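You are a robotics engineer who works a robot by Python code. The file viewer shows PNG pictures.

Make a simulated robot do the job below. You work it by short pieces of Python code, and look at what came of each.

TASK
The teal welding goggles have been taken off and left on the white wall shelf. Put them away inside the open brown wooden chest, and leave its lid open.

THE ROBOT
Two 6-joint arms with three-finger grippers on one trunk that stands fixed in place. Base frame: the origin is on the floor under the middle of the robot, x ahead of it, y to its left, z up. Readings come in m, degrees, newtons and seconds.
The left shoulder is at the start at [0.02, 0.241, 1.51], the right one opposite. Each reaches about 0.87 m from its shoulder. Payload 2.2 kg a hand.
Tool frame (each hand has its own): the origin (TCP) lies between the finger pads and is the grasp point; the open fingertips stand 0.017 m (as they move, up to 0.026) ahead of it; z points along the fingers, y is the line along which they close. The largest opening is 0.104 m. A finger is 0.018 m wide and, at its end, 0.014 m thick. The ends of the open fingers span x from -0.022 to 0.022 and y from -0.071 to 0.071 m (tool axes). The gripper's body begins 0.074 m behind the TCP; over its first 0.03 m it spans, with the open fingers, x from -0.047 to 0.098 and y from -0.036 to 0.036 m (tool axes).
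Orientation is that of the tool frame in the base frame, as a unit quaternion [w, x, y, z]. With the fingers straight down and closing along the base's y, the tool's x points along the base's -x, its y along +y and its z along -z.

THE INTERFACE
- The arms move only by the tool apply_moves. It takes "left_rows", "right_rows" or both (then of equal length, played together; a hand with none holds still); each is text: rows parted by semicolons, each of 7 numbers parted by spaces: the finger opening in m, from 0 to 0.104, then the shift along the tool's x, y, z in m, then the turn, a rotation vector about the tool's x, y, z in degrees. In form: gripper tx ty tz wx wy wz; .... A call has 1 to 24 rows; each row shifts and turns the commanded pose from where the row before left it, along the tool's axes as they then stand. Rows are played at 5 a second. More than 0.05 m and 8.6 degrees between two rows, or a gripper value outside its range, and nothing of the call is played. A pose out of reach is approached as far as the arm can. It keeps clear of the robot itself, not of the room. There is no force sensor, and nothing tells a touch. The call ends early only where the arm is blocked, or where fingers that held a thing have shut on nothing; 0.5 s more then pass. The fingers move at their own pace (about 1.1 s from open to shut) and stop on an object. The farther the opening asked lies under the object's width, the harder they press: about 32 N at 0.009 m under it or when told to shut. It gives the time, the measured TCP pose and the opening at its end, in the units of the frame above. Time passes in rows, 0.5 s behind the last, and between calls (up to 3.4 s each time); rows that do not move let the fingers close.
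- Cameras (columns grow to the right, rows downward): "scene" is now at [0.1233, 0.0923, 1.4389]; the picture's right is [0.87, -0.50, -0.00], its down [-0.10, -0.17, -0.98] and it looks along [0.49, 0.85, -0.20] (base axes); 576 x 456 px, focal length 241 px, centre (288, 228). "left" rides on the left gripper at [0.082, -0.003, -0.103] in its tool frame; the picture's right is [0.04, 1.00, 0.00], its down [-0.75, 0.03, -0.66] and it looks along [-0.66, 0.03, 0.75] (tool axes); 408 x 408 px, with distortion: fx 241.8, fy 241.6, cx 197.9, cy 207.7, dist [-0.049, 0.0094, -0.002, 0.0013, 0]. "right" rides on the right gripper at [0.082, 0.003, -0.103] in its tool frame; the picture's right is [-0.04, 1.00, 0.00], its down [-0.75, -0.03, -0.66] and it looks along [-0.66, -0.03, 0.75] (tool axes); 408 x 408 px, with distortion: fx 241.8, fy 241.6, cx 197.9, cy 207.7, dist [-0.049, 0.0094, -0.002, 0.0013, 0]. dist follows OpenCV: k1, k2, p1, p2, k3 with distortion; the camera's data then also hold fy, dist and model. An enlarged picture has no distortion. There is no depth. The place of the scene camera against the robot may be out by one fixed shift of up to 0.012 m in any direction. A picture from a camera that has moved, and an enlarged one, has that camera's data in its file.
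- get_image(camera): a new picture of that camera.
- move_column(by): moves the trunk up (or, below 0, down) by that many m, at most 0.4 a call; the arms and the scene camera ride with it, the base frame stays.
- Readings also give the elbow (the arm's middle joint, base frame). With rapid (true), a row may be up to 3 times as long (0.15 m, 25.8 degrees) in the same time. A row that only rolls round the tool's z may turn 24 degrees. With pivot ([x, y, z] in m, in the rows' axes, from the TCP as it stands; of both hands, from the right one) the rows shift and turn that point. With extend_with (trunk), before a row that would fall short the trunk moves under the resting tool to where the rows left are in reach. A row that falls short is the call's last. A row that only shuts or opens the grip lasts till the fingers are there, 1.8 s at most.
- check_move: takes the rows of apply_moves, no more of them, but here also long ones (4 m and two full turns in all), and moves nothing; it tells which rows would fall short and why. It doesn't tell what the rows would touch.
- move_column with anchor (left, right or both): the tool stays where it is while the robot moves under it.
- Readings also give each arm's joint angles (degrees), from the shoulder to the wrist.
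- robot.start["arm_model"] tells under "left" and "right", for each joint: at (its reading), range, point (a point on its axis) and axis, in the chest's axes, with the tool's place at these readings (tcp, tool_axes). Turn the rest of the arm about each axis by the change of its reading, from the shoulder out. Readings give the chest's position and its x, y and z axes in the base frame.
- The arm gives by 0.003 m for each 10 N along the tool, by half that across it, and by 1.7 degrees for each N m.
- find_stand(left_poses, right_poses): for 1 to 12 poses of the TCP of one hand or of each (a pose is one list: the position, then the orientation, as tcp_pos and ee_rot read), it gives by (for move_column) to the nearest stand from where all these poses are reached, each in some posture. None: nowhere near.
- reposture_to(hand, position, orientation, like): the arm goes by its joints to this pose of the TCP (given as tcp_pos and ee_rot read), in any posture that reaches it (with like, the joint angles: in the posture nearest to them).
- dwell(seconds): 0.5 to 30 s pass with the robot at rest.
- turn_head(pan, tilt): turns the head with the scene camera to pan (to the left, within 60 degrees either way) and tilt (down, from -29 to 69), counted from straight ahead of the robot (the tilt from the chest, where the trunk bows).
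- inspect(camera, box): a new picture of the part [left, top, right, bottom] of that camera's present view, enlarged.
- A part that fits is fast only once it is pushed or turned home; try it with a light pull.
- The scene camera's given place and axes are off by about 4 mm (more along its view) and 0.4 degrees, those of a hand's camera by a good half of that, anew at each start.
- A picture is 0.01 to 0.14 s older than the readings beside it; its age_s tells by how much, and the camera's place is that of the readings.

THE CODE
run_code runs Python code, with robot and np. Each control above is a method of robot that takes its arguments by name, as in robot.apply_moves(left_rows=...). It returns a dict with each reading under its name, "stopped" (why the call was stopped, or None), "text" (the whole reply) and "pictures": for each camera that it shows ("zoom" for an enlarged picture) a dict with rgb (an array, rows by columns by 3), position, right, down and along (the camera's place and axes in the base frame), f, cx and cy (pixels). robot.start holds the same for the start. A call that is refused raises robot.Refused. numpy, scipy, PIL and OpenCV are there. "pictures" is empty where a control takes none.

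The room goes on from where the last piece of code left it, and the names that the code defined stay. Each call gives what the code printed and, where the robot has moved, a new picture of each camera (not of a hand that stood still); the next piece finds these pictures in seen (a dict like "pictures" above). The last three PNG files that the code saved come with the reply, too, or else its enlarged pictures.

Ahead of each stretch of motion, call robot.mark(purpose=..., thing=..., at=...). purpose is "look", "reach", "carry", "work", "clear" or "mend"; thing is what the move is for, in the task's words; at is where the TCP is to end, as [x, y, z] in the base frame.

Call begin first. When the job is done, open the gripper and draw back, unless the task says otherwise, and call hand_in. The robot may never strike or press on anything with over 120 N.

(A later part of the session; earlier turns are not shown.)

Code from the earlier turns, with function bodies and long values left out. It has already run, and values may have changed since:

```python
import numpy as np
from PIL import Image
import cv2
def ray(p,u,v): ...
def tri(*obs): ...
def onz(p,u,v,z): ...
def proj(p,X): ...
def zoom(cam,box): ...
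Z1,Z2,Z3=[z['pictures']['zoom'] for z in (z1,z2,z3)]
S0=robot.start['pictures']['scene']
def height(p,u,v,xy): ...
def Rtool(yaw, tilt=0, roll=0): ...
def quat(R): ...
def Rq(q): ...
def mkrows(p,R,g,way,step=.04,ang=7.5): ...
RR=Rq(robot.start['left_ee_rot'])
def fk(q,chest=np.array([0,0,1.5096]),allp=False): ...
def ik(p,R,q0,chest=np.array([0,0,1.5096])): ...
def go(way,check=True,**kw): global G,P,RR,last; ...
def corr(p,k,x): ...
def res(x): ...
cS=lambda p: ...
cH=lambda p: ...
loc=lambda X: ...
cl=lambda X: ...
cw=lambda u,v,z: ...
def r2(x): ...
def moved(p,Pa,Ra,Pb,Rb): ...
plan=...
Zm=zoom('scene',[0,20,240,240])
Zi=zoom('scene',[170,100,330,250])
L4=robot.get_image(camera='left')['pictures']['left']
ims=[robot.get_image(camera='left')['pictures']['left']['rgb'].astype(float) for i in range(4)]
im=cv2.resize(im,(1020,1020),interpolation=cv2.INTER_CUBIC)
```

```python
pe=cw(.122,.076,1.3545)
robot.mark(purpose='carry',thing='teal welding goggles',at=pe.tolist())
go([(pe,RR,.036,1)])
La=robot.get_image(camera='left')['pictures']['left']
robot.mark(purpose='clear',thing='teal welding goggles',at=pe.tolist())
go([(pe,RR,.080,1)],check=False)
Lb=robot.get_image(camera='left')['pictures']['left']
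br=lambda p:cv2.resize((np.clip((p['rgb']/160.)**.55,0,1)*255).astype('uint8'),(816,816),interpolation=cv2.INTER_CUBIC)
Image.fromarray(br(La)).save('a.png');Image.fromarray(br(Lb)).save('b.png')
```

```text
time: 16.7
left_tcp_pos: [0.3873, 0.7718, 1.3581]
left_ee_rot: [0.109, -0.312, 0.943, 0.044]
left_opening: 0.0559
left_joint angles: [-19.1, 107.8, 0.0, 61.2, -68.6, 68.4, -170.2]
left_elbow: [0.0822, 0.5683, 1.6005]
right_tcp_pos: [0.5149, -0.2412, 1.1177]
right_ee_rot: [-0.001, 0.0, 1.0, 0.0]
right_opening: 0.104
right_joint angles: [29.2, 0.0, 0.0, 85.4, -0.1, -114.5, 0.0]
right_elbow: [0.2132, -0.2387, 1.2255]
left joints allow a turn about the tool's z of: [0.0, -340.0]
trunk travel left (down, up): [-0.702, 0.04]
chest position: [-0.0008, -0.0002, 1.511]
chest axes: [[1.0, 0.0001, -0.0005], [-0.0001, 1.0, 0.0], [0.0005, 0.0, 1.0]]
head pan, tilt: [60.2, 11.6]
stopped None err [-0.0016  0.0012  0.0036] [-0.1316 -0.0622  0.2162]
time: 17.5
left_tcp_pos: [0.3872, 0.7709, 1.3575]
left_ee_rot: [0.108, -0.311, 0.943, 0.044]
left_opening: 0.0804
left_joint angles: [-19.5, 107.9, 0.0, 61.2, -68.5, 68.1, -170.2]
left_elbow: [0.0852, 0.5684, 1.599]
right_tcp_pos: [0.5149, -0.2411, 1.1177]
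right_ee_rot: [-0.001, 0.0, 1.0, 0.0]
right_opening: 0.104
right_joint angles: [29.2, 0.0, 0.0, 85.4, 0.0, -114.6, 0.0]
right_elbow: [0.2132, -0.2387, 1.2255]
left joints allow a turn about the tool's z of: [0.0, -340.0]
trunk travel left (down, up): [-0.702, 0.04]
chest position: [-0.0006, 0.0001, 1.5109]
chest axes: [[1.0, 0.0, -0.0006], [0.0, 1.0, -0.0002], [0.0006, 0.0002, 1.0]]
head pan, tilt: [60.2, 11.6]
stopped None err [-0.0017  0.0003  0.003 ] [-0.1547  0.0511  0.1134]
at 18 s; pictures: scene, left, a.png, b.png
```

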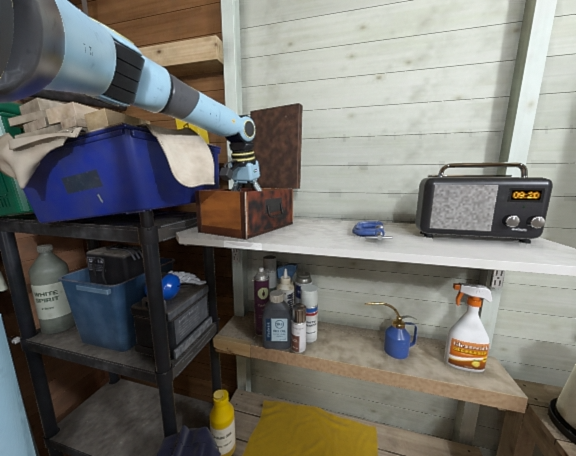

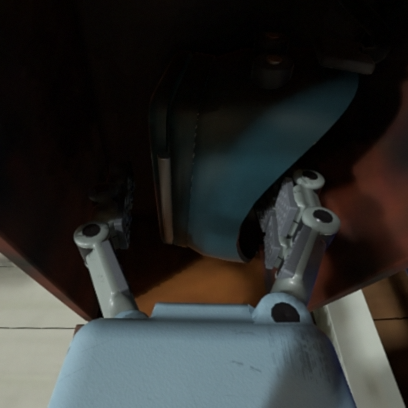

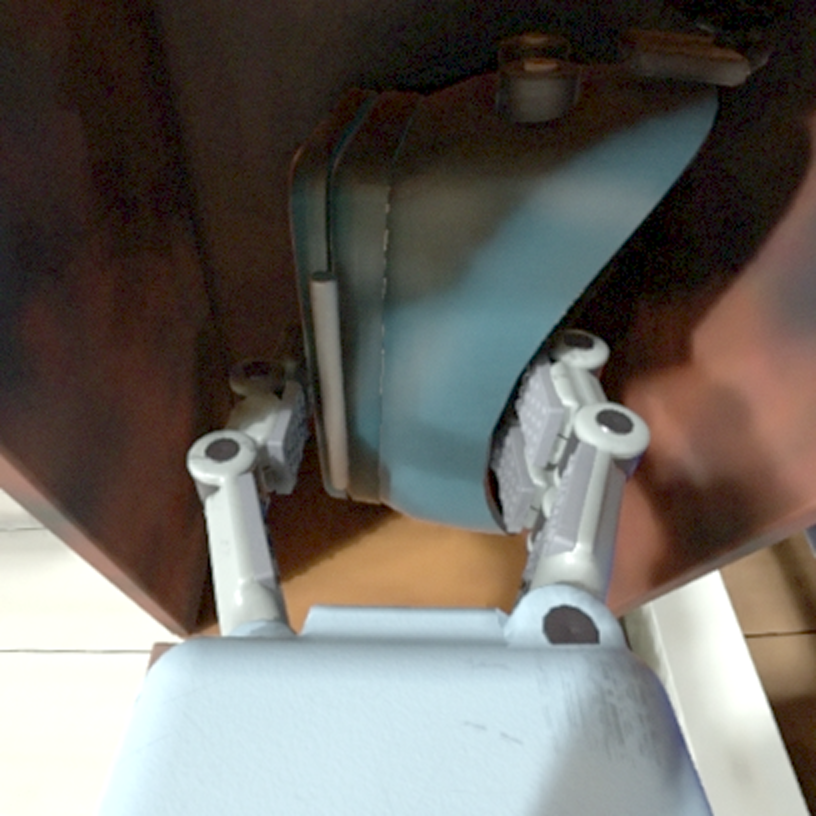

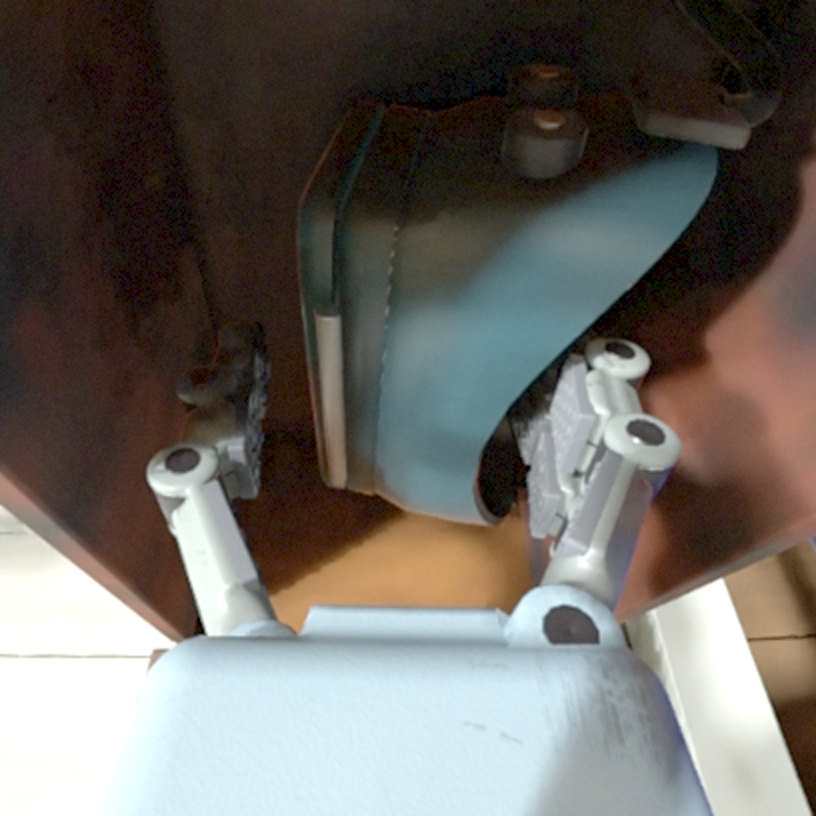

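```python
pf=cw(.045,.06,1.53)
robot.mark(purpose='clear',thing='teal welding goggles',at=pf.tolist())
go([(cw(.118,.076,1.395),Rtool(37,14,1),.080,2),(cw(.105,.075,1.455),Rtool(38.5,15,1),.080,2),(pf,Rtool(42,15,1),.104,3)])
Lc=robot.get_image(camera='left')['pictures']['left'];Zo=zoom('left',[90,20,310,240]);Sf=robot.get_image(camera='scene')['pictures']['scene']
Image.fromarray(br(Zo)).save('a.png')
Image.fromarray(np.hstack([Z1['rgb'],zoom('scene',[180,130,400,290])['rgb']])).save('b.png')
```

```text
time: 20.1
left_tcp_pos: [0.3305, 0.7158, 1.5302]
left_ee_rot: [0.119, -0.356, 0.925, 0.054]
left_opening: 0.1038
left_joint angles: [19.0, 106.1, 0.0, 75.6, -87.0, 99.3, -155.0]
left_elbow: [0.0188, 0.5694, 1.6081]
right_tcp_pos: [0.5152, -0.2409, 1.1176]
right_ee_rot: [-0.001, 0.0, 1.0, 0.0]
right_opening: 0.104
right_joint angles: [29.2, 0.0, 0.0, 85.4, 0.0, -114.6, 0.0]
right_elbow: [0.2132, -0.2387, 1.2255]
left joints allow a turn about the tool's z of: [10.0, -320.0]
trunk travel left (down, up): [-0.702, 0.04]
chest position: [0.001, 0.0005, 1.5099]
chest axes: [[1.0, 0.0, -0.0008], [0.0, 1.0, -0.0004], [0.0008, 0.0004, 1.0]]
head pan, tilt: [60.2, 11.6]
stopped None err [-0.0015 -0.0004  0.0002] [-0.0984 -0.0853  0.2145]
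at 20 s; pictures: scene, left, a.png, b.png
```

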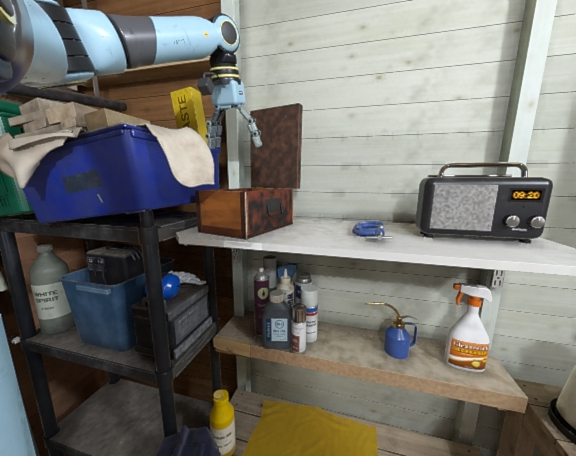

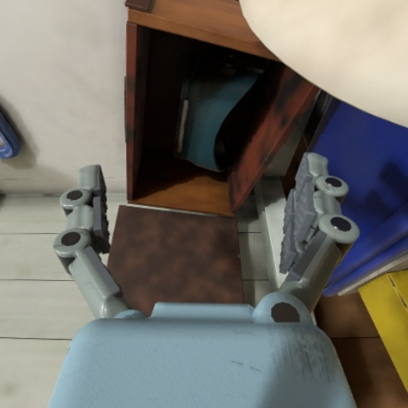

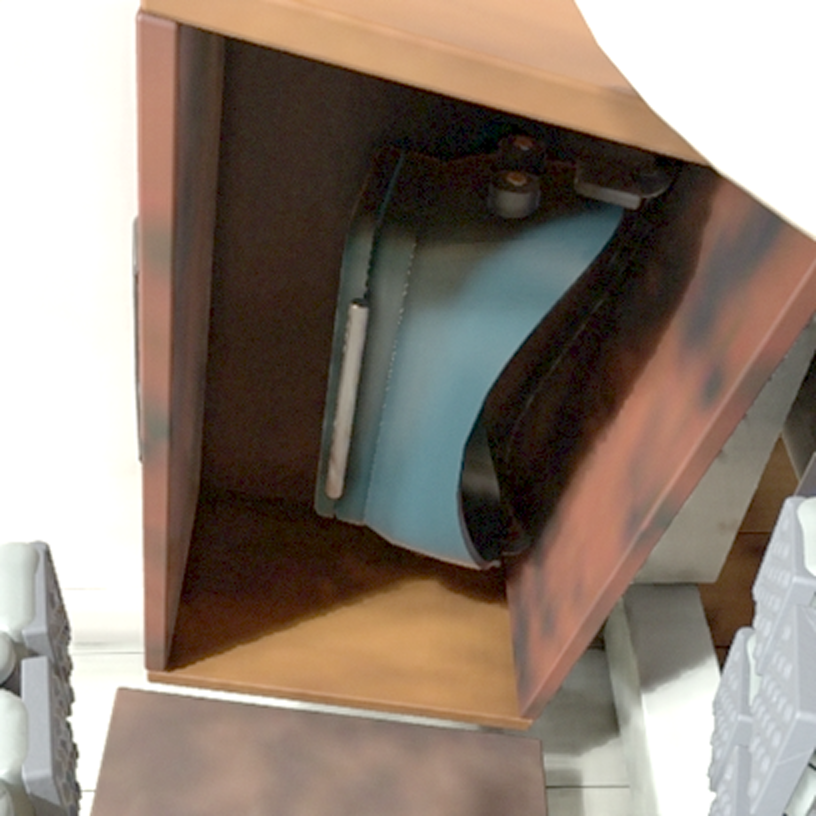

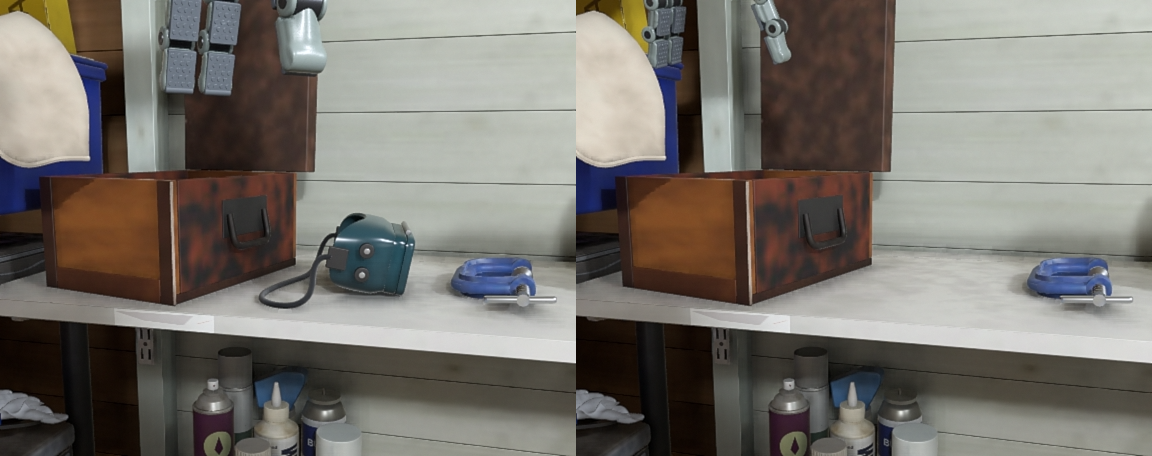

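Request:
hand_in()

```text
Handed in.
```

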